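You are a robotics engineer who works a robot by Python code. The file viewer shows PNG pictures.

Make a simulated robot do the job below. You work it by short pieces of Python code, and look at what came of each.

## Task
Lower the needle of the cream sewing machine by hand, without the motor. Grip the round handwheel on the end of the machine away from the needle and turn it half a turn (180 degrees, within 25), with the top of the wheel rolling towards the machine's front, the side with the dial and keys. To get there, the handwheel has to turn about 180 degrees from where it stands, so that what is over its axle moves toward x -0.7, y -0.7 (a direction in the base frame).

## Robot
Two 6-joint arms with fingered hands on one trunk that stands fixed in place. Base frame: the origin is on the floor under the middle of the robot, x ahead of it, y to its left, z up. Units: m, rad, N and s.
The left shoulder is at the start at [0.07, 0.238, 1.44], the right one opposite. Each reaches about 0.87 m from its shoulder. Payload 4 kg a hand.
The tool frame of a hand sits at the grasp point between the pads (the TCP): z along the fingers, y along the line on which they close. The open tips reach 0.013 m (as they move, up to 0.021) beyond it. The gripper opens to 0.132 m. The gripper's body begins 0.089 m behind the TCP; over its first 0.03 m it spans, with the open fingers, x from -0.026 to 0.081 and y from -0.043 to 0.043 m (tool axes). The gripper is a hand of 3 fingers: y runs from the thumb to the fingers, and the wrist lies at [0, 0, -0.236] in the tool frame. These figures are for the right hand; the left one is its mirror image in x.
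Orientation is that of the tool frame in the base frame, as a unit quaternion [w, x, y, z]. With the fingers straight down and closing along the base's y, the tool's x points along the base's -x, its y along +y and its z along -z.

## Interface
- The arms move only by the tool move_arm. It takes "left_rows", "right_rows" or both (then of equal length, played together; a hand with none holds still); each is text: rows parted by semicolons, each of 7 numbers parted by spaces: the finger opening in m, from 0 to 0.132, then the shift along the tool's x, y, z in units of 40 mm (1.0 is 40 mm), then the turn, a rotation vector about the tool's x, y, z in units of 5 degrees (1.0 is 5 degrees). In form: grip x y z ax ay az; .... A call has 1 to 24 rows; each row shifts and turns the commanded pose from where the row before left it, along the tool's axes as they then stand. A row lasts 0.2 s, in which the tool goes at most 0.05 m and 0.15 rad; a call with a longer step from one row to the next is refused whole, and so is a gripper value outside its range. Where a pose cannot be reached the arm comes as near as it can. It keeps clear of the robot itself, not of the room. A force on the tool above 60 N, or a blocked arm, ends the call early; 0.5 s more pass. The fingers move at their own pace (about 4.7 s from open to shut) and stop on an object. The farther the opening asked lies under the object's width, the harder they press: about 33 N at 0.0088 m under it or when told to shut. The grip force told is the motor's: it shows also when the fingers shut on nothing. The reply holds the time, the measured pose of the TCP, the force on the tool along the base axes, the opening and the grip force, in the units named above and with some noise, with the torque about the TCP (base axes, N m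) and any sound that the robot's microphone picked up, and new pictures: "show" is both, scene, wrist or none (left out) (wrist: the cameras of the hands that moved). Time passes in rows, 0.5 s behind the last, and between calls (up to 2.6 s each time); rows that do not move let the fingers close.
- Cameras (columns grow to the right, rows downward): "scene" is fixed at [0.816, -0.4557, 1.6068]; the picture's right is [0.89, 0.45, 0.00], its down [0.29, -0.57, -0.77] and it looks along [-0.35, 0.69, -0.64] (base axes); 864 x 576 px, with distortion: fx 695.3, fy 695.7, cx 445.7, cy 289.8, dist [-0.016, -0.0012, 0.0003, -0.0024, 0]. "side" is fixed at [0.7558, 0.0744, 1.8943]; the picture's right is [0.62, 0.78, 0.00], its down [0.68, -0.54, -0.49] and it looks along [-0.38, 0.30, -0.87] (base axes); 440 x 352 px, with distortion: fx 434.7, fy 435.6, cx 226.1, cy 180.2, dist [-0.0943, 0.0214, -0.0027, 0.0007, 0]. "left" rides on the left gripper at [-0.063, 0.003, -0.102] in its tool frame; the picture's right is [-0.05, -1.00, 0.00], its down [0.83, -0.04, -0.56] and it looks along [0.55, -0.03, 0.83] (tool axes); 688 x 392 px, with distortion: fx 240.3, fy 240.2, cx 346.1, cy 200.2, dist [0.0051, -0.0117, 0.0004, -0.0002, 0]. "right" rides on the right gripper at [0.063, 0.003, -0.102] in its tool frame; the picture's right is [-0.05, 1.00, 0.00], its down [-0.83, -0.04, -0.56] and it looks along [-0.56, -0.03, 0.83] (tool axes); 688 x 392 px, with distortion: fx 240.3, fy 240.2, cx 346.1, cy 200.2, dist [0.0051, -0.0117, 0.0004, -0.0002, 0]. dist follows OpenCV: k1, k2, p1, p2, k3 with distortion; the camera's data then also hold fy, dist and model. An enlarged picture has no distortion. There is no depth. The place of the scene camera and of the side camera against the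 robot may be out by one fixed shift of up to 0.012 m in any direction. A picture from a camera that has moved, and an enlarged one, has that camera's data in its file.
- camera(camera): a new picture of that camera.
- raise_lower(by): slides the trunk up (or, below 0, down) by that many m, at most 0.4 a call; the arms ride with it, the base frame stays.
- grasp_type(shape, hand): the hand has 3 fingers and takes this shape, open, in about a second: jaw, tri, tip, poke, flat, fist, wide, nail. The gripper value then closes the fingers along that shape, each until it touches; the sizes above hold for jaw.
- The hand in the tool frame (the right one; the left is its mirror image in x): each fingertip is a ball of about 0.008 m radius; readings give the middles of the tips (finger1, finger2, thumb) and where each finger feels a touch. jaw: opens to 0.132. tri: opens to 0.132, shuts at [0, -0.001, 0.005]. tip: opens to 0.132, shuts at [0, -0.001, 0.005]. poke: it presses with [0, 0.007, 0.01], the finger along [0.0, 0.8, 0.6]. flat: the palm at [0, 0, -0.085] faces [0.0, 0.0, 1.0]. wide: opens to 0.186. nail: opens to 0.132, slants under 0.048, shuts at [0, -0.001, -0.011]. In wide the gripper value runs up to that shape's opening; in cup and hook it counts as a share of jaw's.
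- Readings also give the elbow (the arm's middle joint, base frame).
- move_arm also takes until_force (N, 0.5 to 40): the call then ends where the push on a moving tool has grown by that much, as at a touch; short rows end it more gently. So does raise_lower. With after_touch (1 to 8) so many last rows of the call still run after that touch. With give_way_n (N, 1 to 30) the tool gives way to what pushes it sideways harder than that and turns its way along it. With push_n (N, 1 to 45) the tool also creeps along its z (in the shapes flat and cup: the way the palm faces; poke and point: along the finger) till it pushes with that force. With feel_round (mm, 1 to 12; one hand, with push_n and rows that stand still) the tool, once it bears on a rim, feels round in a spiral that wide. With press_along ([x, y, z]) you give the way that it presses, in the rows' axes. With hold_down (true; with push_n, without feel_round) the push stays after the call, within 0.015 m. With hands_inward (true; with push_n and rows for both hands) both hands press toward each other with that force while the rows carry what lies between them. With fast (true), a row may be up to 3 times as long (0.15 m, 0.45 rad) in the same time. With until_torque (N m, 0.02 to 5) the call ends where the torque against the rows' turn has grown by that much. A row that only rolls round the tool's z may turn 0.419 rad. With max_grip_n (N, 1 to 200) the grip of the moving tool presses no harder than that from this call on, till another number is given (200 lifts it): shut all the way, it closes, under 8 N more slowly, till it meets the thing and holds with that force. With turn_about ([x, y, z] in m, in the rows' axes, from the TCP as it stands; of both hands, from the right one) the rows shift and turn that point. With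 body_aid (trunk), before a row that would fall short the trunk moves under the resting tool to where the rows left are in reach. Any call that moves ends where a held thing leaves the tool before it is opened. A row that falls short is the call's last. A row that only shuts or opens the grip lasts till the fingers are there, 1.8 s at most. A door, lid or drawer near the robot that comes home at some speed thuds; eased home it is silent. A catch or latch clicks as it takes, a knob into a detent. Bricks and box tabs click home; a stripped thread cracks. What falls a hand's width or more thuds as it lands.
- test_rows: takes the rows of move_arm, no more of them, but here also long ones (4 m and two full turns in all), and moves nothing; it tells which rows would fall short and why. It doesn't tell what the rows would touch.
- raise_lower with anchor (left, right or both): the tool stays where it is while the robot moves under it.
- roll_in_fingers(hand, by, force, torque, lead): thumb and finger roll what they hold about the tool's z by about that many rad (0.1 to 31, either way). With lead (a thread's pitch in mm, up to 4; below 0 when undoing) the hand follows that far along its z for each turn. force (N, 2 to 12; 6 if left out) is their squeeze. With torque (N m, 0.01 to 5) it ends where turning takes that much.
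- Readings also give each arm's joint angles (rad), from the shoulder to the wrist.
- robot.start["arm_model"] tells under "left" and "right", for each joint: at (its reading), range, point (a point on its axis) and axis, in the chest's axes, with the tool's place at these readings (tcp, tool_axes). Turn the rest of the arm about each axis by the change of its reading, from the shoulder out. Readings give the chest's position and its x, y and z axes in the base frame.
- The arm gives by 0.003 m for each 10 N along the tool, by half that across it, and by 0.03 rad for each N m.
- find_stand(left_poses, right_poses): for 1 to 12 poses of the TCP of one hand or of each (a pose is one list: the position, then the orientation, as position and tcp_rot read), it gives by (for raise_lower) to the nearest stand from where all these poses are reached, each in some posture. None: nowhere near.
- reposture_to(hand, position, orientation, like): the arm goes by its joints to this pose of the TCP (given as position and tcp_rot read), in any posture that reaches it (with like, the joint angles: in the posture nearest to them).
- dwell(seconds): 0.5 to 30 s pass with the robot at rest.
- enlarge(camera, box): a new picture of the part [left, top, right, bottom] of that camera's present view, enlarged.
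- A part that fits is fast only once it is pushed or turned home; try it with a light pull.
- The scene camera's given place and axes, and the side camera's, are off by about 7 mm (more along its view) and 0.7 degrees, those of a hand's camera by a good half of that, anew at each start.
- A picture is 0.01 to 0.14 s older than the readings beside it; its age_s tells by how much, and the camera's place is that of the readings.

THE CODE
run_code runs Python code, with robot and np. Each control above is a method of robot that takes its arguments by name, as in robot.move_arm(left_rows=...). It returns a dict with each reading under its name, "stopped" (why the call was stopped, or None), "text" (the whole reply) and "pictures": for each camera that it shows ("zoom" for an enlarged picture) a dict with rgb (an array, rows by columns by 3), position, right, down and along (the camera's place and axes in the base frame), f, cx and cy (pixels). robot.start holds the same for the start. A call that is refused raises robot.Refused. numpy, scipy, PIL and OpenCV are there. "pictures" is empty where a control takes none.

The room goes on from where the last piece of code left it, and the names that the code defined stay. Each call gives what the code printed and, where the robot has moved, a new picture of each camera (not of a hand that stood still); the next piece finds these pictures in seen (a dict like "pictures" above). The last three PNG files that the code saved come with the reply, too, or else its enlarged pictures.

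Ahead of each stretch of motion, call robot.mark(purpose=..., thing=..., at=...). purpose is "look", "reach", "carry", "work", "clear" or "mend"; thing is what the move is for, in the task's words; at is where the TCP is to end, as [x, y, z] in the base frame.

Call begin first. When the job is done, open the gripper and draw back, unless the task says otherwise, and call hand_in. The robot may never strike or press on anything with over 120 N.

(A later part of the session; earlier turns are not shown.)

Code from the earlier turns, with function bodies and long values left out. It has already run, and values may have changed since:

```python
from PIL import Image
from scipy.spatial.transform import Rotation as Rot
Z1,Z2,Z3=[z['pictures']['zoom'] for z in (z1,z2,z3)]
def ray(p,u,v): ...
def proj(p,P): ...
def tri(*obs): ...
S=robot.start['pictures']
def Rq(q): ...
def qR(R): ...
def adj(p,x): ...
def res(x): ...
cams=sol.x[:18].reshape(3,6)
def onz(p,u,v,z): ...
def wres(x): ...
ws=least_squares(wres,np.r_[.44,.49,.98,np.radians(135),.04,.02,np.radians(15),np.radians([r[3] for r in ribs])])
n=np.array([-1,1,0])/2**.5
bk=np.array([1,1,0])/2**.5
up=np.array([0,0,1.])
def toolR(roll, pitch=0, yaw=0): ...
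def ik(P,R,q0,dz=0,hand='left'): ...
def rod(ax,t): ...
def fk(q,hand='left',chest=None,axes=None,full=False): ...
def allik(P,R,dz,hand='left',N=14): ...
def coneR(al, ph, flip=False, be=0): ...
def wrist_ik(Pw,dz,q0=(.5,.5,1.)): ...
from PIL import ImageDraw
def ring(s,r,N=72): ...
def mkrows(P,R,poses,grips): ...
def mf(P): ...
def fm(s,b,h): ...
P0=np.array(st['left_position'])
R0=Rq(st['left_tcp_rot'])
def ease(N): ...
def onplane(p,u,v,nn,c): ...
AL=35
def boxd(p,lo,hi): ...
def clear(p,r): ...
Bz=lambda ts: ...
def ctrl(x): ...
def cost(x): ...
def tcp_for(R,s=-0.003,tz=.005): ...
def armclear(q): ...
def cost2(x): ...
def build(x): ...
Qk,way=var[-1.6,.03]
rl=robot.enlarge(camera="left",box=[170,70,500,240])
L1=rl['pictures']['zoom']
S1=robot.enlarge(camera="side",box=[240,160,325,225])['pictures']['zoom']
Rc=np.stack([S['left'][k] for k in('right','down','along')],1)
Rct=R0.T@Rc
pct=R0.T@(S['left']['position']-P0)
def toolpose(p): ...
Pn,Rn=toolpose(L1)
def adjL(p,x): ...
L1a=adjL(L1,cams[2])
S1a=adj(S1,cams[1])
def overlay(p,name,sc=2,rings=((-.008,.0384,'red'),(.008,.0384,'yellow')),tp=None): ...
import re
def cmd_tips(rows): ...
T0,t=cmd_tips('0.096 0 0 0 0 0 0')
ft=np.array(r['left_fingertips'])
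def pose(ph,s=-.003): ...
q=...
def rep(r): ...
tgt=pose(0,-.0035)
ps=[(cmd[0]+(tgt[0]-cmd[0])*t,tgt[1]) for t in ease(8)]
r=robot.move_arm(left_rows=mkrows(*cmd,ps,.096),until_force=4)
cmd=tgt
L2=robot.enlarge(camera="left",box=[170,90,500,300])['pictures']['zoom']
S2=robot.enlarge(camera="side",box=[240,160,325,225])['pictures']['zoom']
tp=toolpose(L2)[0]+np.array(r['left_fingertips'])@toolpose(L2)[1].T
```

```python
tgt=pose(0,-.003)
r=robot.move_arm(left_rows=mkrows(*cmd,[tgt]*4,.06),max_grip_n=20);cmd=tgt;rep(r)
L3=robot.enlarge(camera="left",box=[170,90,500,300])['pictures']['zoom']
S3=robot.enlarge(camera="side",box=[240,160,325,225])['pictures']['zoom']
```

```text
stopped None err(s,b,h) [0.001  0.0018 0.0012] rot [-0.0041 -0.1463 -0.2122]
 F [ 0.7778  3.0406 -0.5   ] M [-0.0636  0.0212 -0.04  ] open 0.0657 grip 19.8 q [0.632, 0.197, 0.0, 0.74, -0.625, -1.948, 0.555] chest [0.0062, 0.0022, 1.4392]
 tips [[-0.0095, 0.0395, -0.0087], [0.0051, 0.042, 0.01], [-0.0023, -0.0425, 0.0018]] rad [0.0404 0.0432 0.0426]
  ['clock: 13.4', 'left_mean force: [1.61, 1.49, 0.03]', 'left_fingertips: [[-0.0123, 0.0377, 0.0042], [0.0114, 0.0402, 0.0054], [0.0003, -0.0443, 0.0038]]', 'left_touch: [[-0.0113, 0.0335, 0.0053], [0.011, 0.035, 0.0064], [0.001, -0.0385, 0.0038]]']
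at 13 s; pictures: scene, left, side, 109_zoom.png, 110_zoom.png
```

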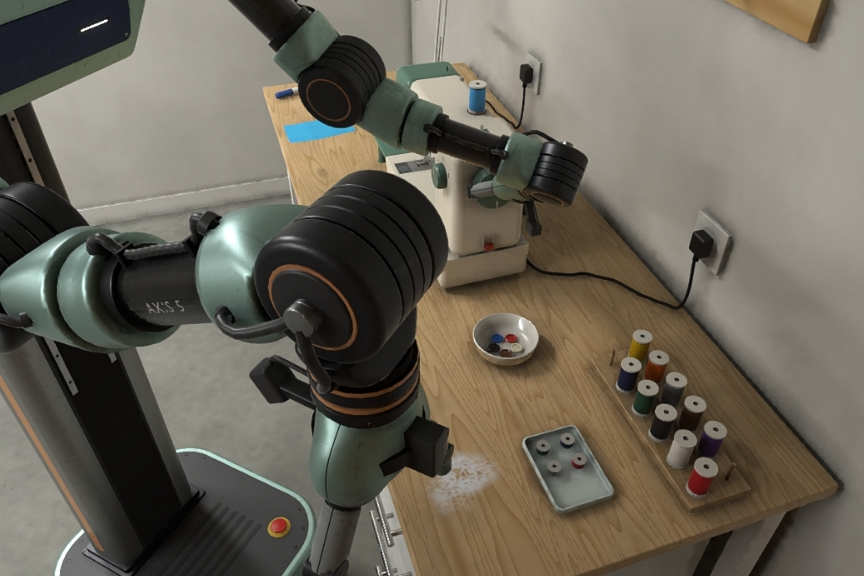

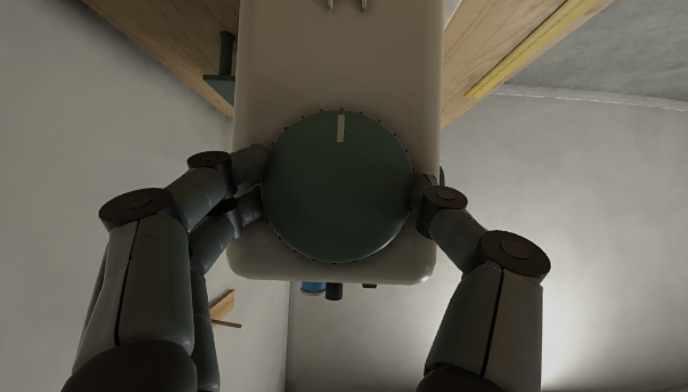

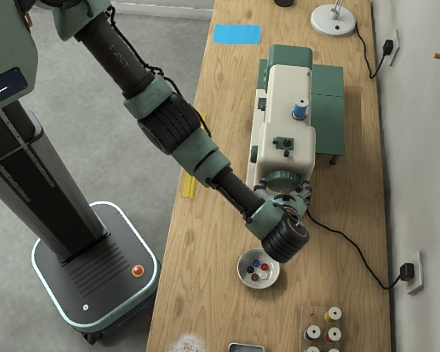

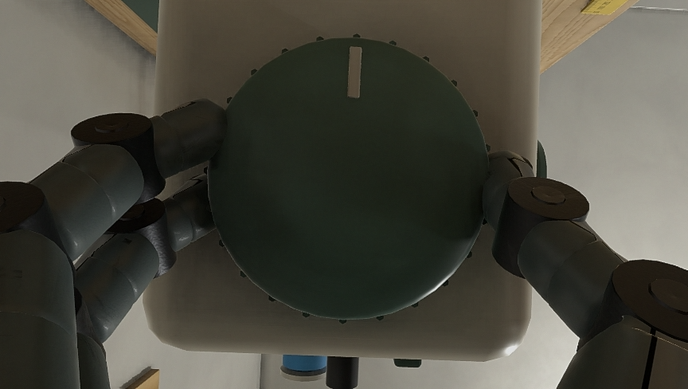

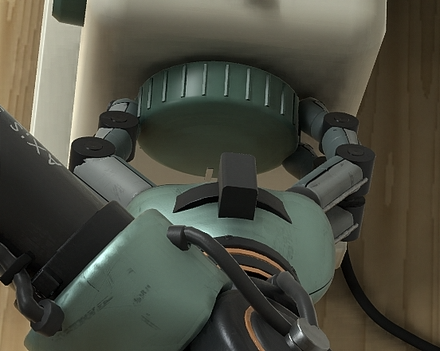

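```python
robot.mark(purpose="work",thing="handwheel",at=[float(v) for v in pose(90)[0]])
ps=[pose(90*t) for t in ease(20)]
r=robot.move_arm(left_rows=mkrows(*cmd,ps,.06),until_force=20);cmd=ps[-1];rep(r)
L4=robot.enlarge(camera="left",box=[170,90,500,300])['pictures']['zoom']
C4=robot.enlarge(camera="scene",box=[400,110,560,260])['pictures']['zoom']
```

```text
stopped None err(s,b,h) [ 0.0004 -0.0004  0.004 ] rot [ 0.1341  0.2183 -0.0219]
 F [-0.2121  4.3134  3.2   ] M [-0.0071  0.0778  0.02  ] open 0.0659 grip 20.0 q [0.389, 0.026, 0.0, 0.689, -1.473, -1.703, 2.068] chest [0.0057, 0.0005, 1.4398]
 tips [[-0.0101, 0.0096, 0.0417], [0.0045, -0.0091, 0.0443], [-0.0029, -0.0011, -0.0403]] rad [0.0428 0.0452 0.0403]
  ['clock: 17.9', 'left_fingertips: [[-0.0123, 0.0377, 0.0042], [0.0114, 0.0402, 0.0054], [0.0003, -0.0443, 0.0038]]', 'left_touch: [[-0.0107, 0.0329, 0.0047], [0.0105, 0.0344, 0.0057], [0.0014, -0.038, 0.0035]]']
at 18 s; pictures: scene, left, side, 113_zoom.png, 114_zoom.png
```

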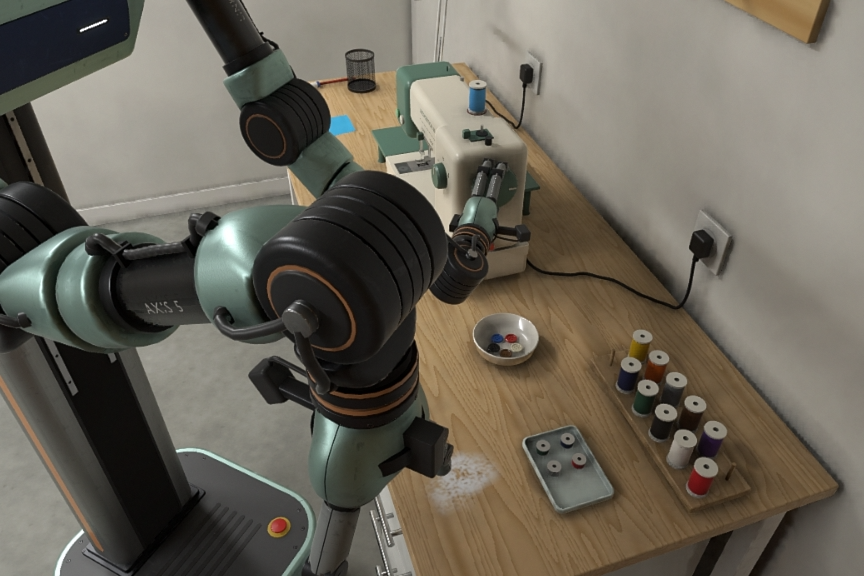

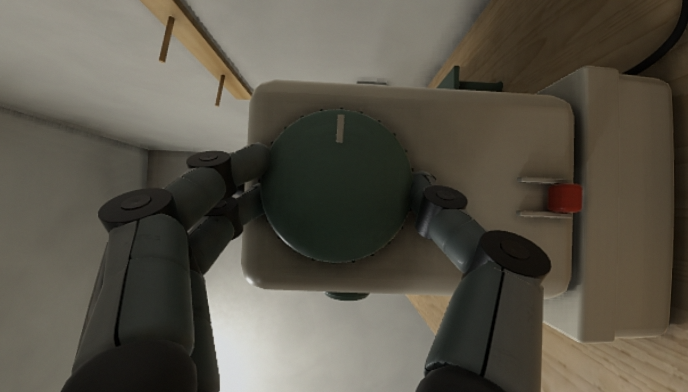

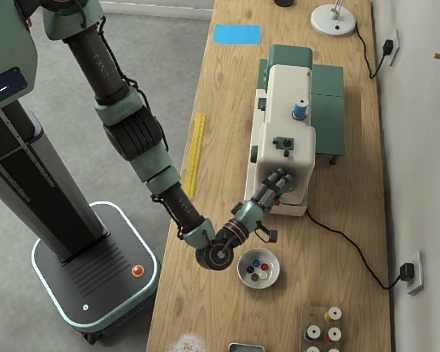

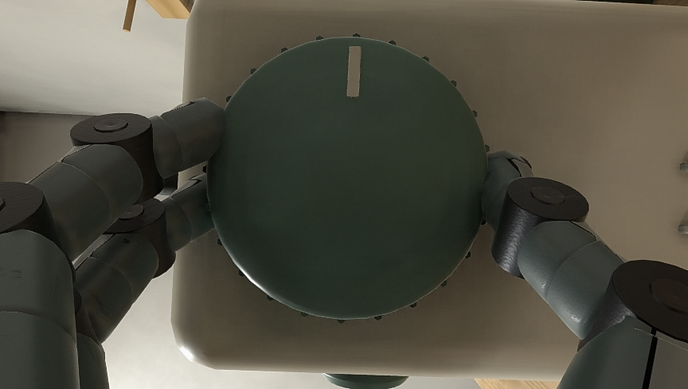

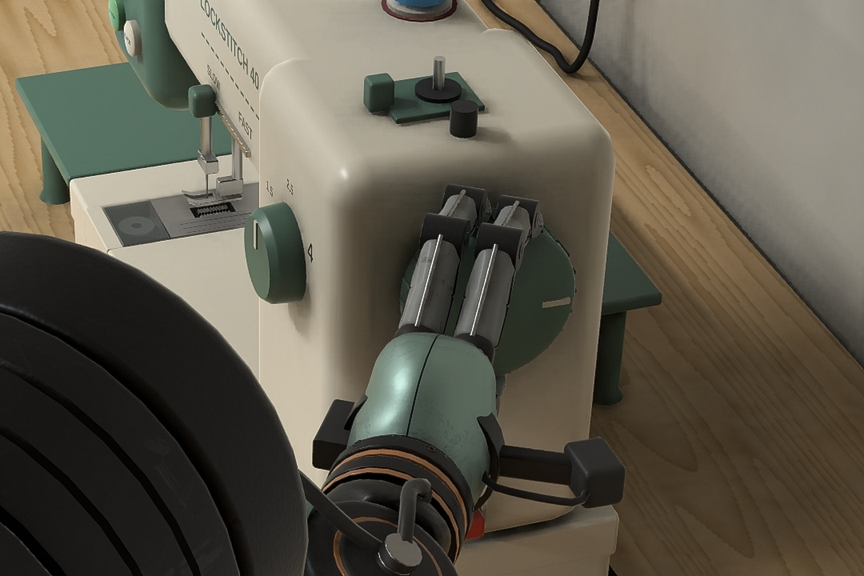

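```python
robot.mark(purpose="reach",thing="handwheel",at=[float(v) for v in pose(0)[0]])
ps=[cmd]+[pose(90*(1-t),-.003-.003*np.sin(np.pi*t)) for t in ease(15)]
rows=mkrows(*cmd,ps,.096)
t=robot.test_rows(left_rows=rows)['text'];print(t)
assert t.startswith('every')
r=robot.move_arm(left_rows=rows);cmd=ps[-1];rep(r)
if r['stopped'] is None and np.linalg.norm(np.array(r['left_position'])-cmd[0])<.0042 and np.linalg.norm(r['left_ft_force'])<3:
    r=robot.move_arm(left_rows=mkrows(*cmd,[cmd]*3,.06),max_grip_n=20);rep(r)
L5=robot.enlarge(camera="left",box=[170,90,500,300])['pictures']['zoom']
```

```text
every row is in reach
left fingertips at the last pose, as now bent (base frame): [[0.475, 0.511, 0.965], [0.467, 0.522, 0.985], [0.413, 0.458, 0.975]]
stopped None err(s,b,h) [ 0.0003 -0.0009  0.0023] rot [ 0.0448 -0.1665 -0.306 ]
 F [ 0.3536 -0.6364 -0.3   ] M [ 0.0212 -0.0212  0.    ] open 0.0965 grip 0.1 q [0.614, 0.199, 0.0, 0.773, -0.625, -1.96, 0.545] chest [0.0062, 0.0006, 1.4397]
 tips [[-0.009, 0.0551, -0.0082], [0.0057, 0.0554, 0.0112], [-0.0029, -0.0576, 0.0027]] rad [0.0557 0.0565 0.0577]
  ['clock: 23.0', 'left_fingertips: [[-0.012, 0.056, 0.0056], [0.0124, 0.0562, 0.0064], [0.0001, -0.0567, 0.0039]]']
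stopped None err(s,b,h) [-0.0002 -0.002   0.0019] rot [-0.0143 -0.3092 -0.2873]
 F [0.2121 2.3335 0.    ] M [-0.     -0.0283 -0.09  ] open 0.0657 grip 20.4 q [0.614, 0.199, 0.0, 0.775, -0.625, -1.958, 0.545] chest [0.0058, 0.0012, 1.4395]
 tips [[-0.0103, 0.0383, -0.0074], [0.0034, 0.0393, 0.0112], [-0.0039, -0.0443, 0.0025]] rad [0.039  0.0408 0.0443]
  ['clock: 24.5', 'left_mean force: [1.71, 0.33, 0.01]', 'left_fingertips: [[-0.0115, 0.0403, 0.0042], [0.0116, 0.0412, 0.0047], [0.0, -0.0423, 0.0034]]', 'left_touch: [[-0.0098, 0.0346, 0.0047], [0.0109, 0.0361, 0.0055], [-0.0002, -0.0378, 0.0051]]']
at 25 s; pictures: scene, left, side, 119_zoom.png
```

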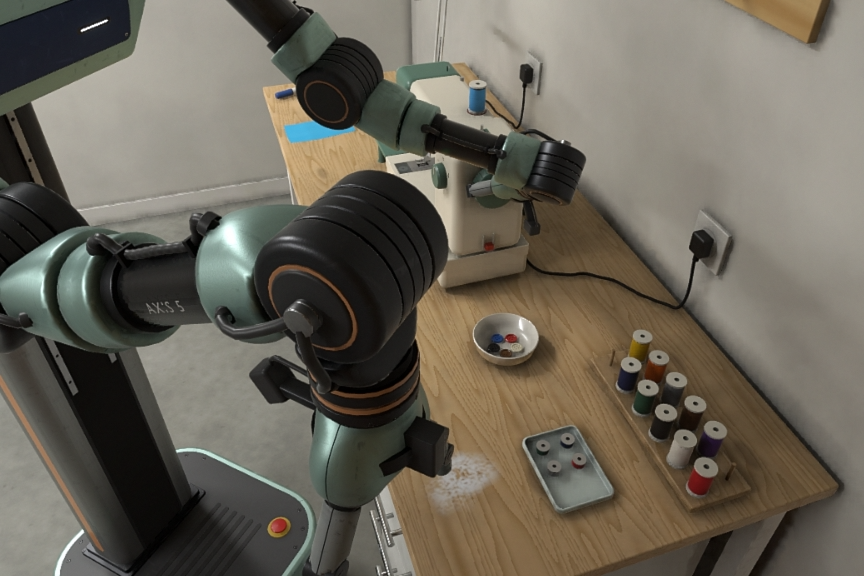

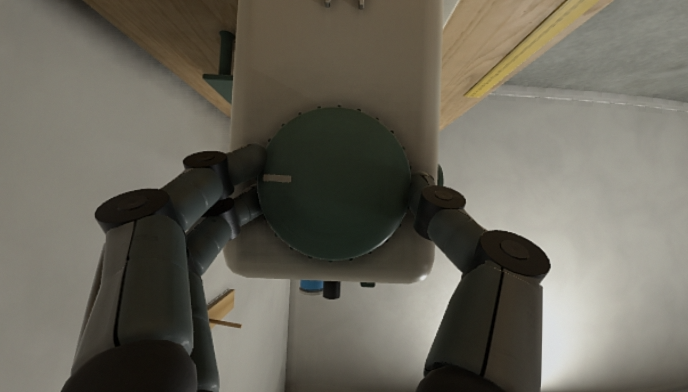

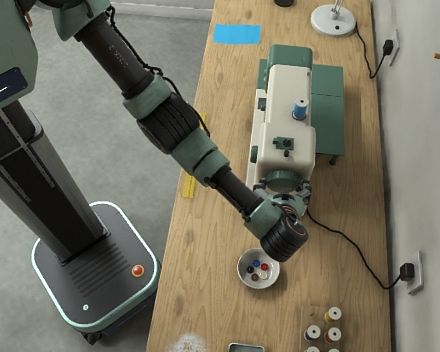

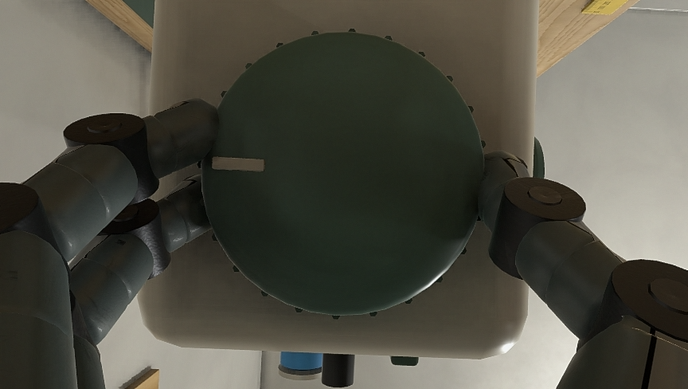

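```python
robot.mark(purpose="work",thing="handwheel",at=[float(v) for v in pose(90)[0]])
ps=[pose(90*t) for t in ease(20)]
r=robot.move_arm(left_rows=mkrows(*cmd,ps,.06),until_force=20);cmd=ps[-1];rep(r)
L6=robot.enlarge(camera="left",box=[170,90,500,300])['pictures']['zoom']
C6=robot.enlarge(camera="scene",box=[400,110,560,260])['pictures']['zoom']
Pout=cmd[0]-.09*n-.04*bk+.07*up
out=[cmd]+[((1-t)**2*cmd[0]+2*t*(1-t)*(cmd[0]-.045*n-.025*bk)+t*t*Pout,cmd[1]) for t in ease(9)]
q=np.array(r['left_joint angles'])
for p in out:
    q,e=ik(*p,q,-.004);print(mf(p[0]),q,round(e,4))
print(robot.test_rows(left_rows=mkrows(*cmd,out,.1))['text'])
```

```text
stopped None err(s,b,h) [ 0.0008 -0.0003  0.0031] rot [ 0.03    0.3425 -0.1834]
 F [1.2728 1.6971 1.2   ] M [ 0.0283  0.0707 -0.03  ] open 0.0655 grip 19.4 q [0.384, 0.024, 0.0, 0.691, -1.477, -1.703, 2.07] chest [0.004, 0.0008, 1.4394]
 tips [[-0.009, 0.0095, 0.042], [0.0046, -0.01, 0.0438], [-0.0015, -0.0007, -0.0415]] rad [0.0431 0.0449 0.0415]
  ['clock: 29.0', 'left_fingertips: [[-0.0118, 0.0389, 0.0047], [0.012, 0.0406, 0.0046], [0.0005, -0.0447, 0.0046]]', 'left_touch: [[-0.0097, 0.0344, 0.0043], [0.0115, 0.0344, 0.006], [0.0004, -0.0383, 0.0047]]']
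[[-0.0067 -0.0026  0.    ]] [ 0.4279  0.0258  0.      0.6114 -1.4671 -1.7     2.107 ] 0.0
[[-0.0132 -0.0062  0.0004]] [ 0.4383  0.0137  0.      0.5964 -1.4734 -1.7093  2.1126] 0.0
[[-0.0224 -0.011   0.0021]] [ 0.4493 -0.0028  0.      0.5855 -1.4824 -1.7229  2.1139] 0.0
[[-0.0334 -0.0165  0.0061]] [ 0.4565 -0.0222  0.      0.5887 -1.4946 -1.74    2.1047] 0.0
[[-0.0455 -0.0223  0.013 ]] [ 0.4576 -0.0436  0.      0.6117 -1.5108 -1.7592  2.0814] 0.0
[[-0.0579 -0.0278  0.0227]] [ 0.4534 -0.0657  0.      0.6528 -1.5312 -1.7788  2.0448] 0.0
[[-0.07   -0.0328  0.0347]] [ 0.4466 -0.0876  0.      0.7045 -1.5552 -1.7967  1.9993] 0.0
[[-0.081  -0.0371  0.0477]] [ 0.4402 -0.1082  0.      0.7579 -1.5806 -1.8117  1.951 ] 0.0
[[-0.0901 -0.0403  0.0602]] [ 0.4357 -0.1258  0.      0.8051 -1.6042 -1.8229  1.9067] 0.0
[[-0.0967 -0.0426  0.07  ]] [ 0.4333 -0.1388  0.      0.8396 -1.6224 -1.8302  1.873 ] 0.0
every row is in reach
left fingertips at the last pose, as now bent (base frame): [[0.49, 0.4, 1.084], [0.467, 0.395, 1.085], [0.479, 0.397, 1.001]]
at 29 s; pictures: scene, left, side, 122_zoom.png, 123_zoom.png
```

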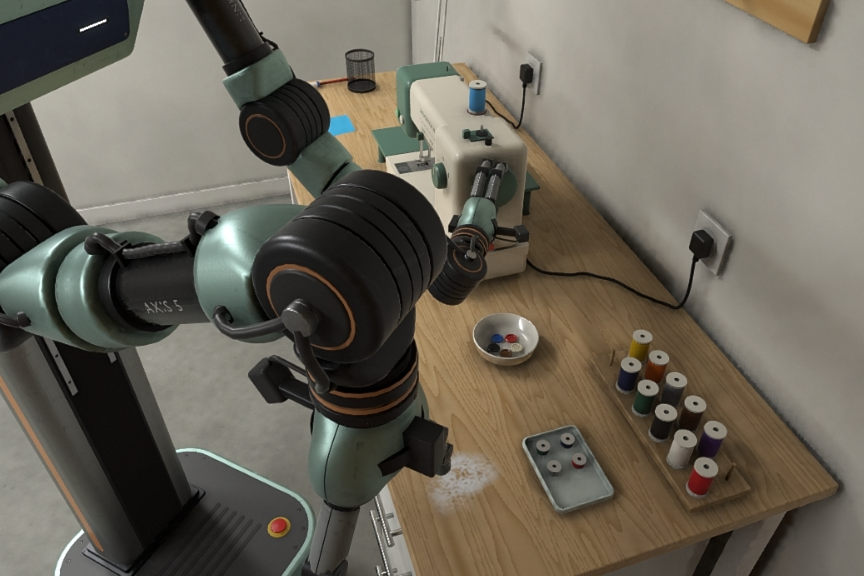

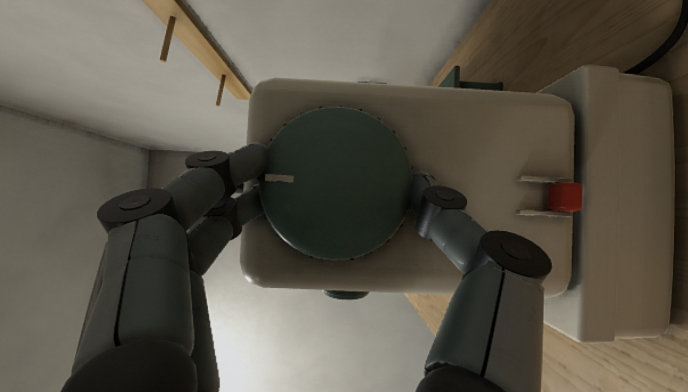

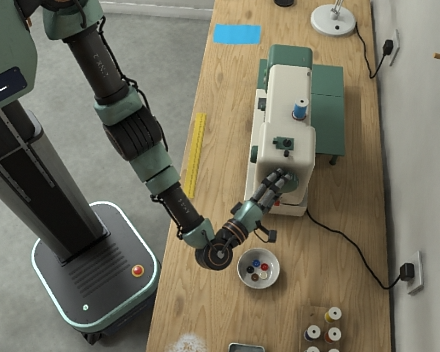

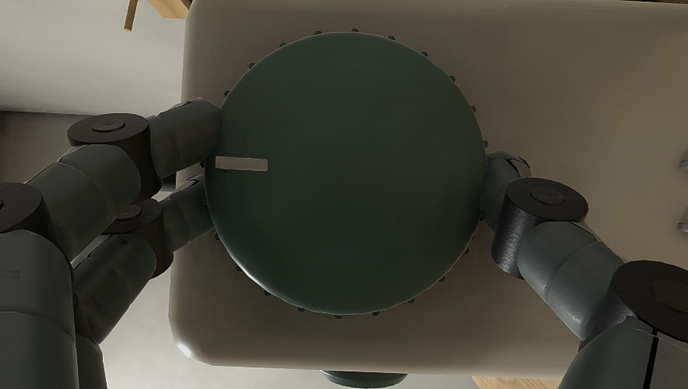

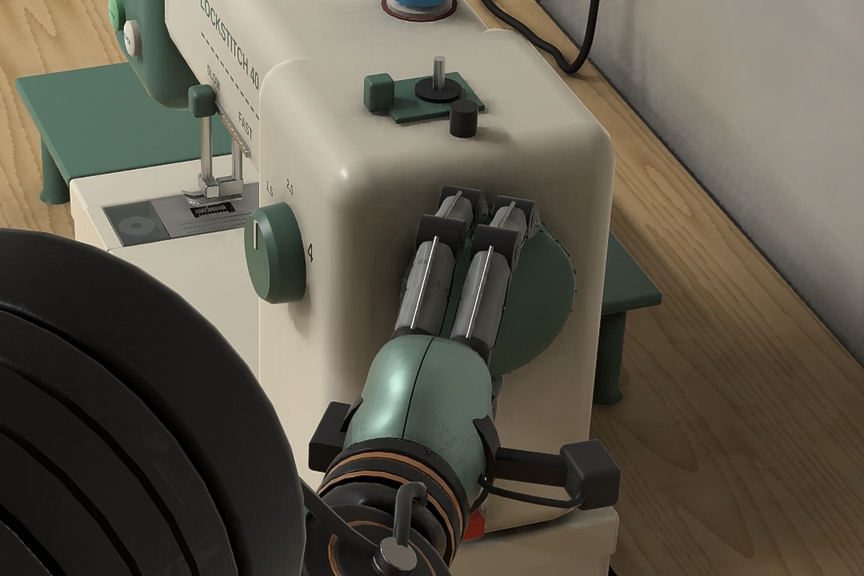

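```python
Pout=cmd[0]-.09*n-.025*bk+.075*up
out=[cmd]+[((1-t)**2*cmd[0]+2*t*(1-t)*(cmd[0]-.05*n-.022*bk)+t*t*Pout,cmd[1]) for t in ease(9)]
rows=mkrows(*cmd,out,list(np.linspace(.096,.132,10)))
t=robot.test_rows(left_rows=rows)['text'];print(t);assert t.startswith('every')
robot.mark(purpose="clear",thing="handwheel",at=[float(v) for v in Pout])
r=robot.move_arm(left_rows=rows);cmd=out[-1];rep(r)
Zf=robot.enlarge(camera="scene",box=[420,110,560,250])['pictures']['zoom']
Sf=robot.enlarge(camera="side",box=[240,130,330,220])['pictures']['zoom']
```

```text
every row is in reach
left fingertips at the last pose, as now bent (base frame): [[0.501, 0.41, 1.089], [0.477, 0.406, 1.09], [0.489, 0.407, 1.006]]
stopped None err(s,b,h) [-0.0014 -0.002   0.0015] rot [ 0.0721  0.1663 -0.2641]
 F [-0.8485 -0.      0.5   ] M [-0.0141  0.0141 -0.03  ] open 0.132 grip 0.1 q [0.438, -0.124, 0.0, 0.857, -1.62, -1.817, 1.85] chest [0.0046, -0.0003, 1.4397]
 tips [[-0.1016, -0.0172, 0.15], [-0.0872, -0.0363, 0.1503], [-0.0947, -0.027, 0.0006]] rad [0.151  0.1546 0.027 ]
  ['clock: 32.6', 'left_fingertips: [[-0.0119, 0.0735, 0.0044], [0.012, 0.0737, 0.0052], [-0.0003, -0.0759, 0.0041]]']
at 33 s; pictures: scene, left, side, 128_zoom.png, 129_zoom.png
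```

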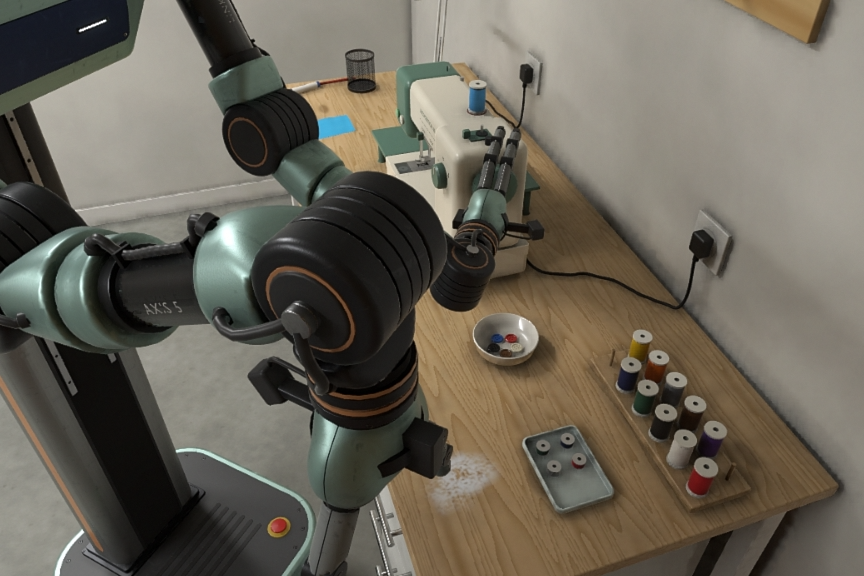

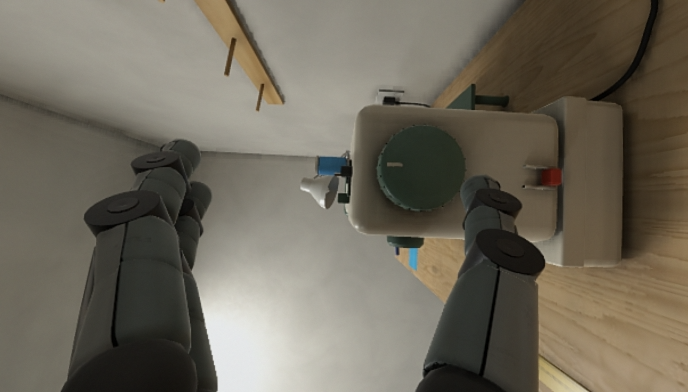

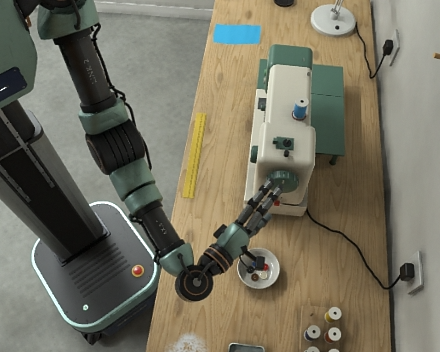

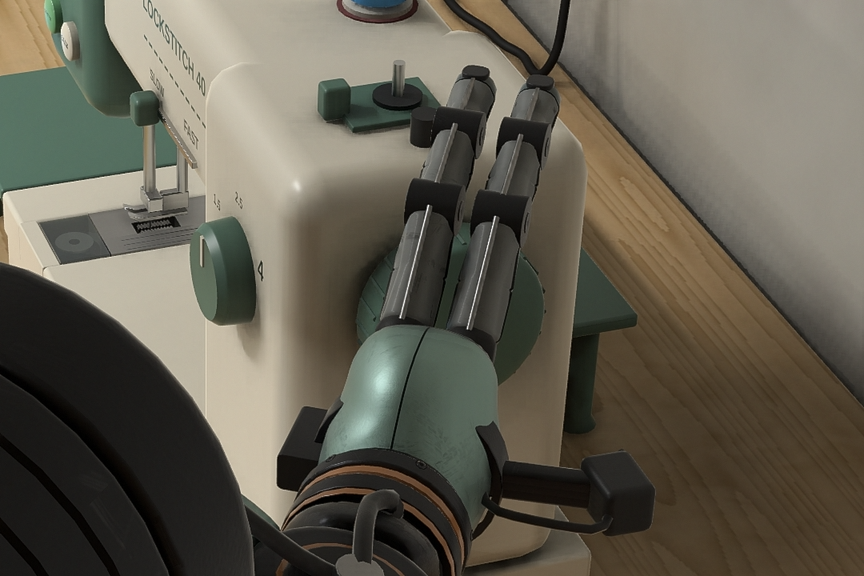

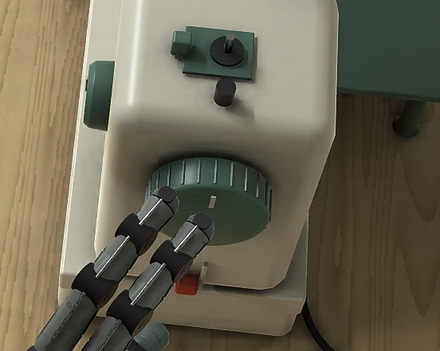

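```python
W0=ws.x[:3]
for nm,p,uv in (('start',Z2,(201.5,243)),('end',Sf,(213,201))):
    X=onplane(adj(p,cams[1]),*uv,n,W0@n-.0138)-W0
    print(nm,'mark angle from top',np.degrees(np.arctan2(-X@bk,X@up)))
Lf=robot.enlarge(camera="left",box=[330,80,600,260])
```

```text
start mark angle from top 179.3646240094687
end mark angle from top -1.4448302745608748
at 33 s; pictures: 131_zoom.png
```

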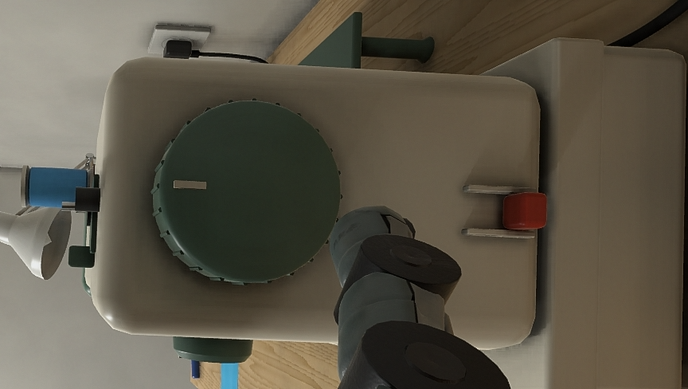

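Request:
hand_in()

```text
Handed in.
```

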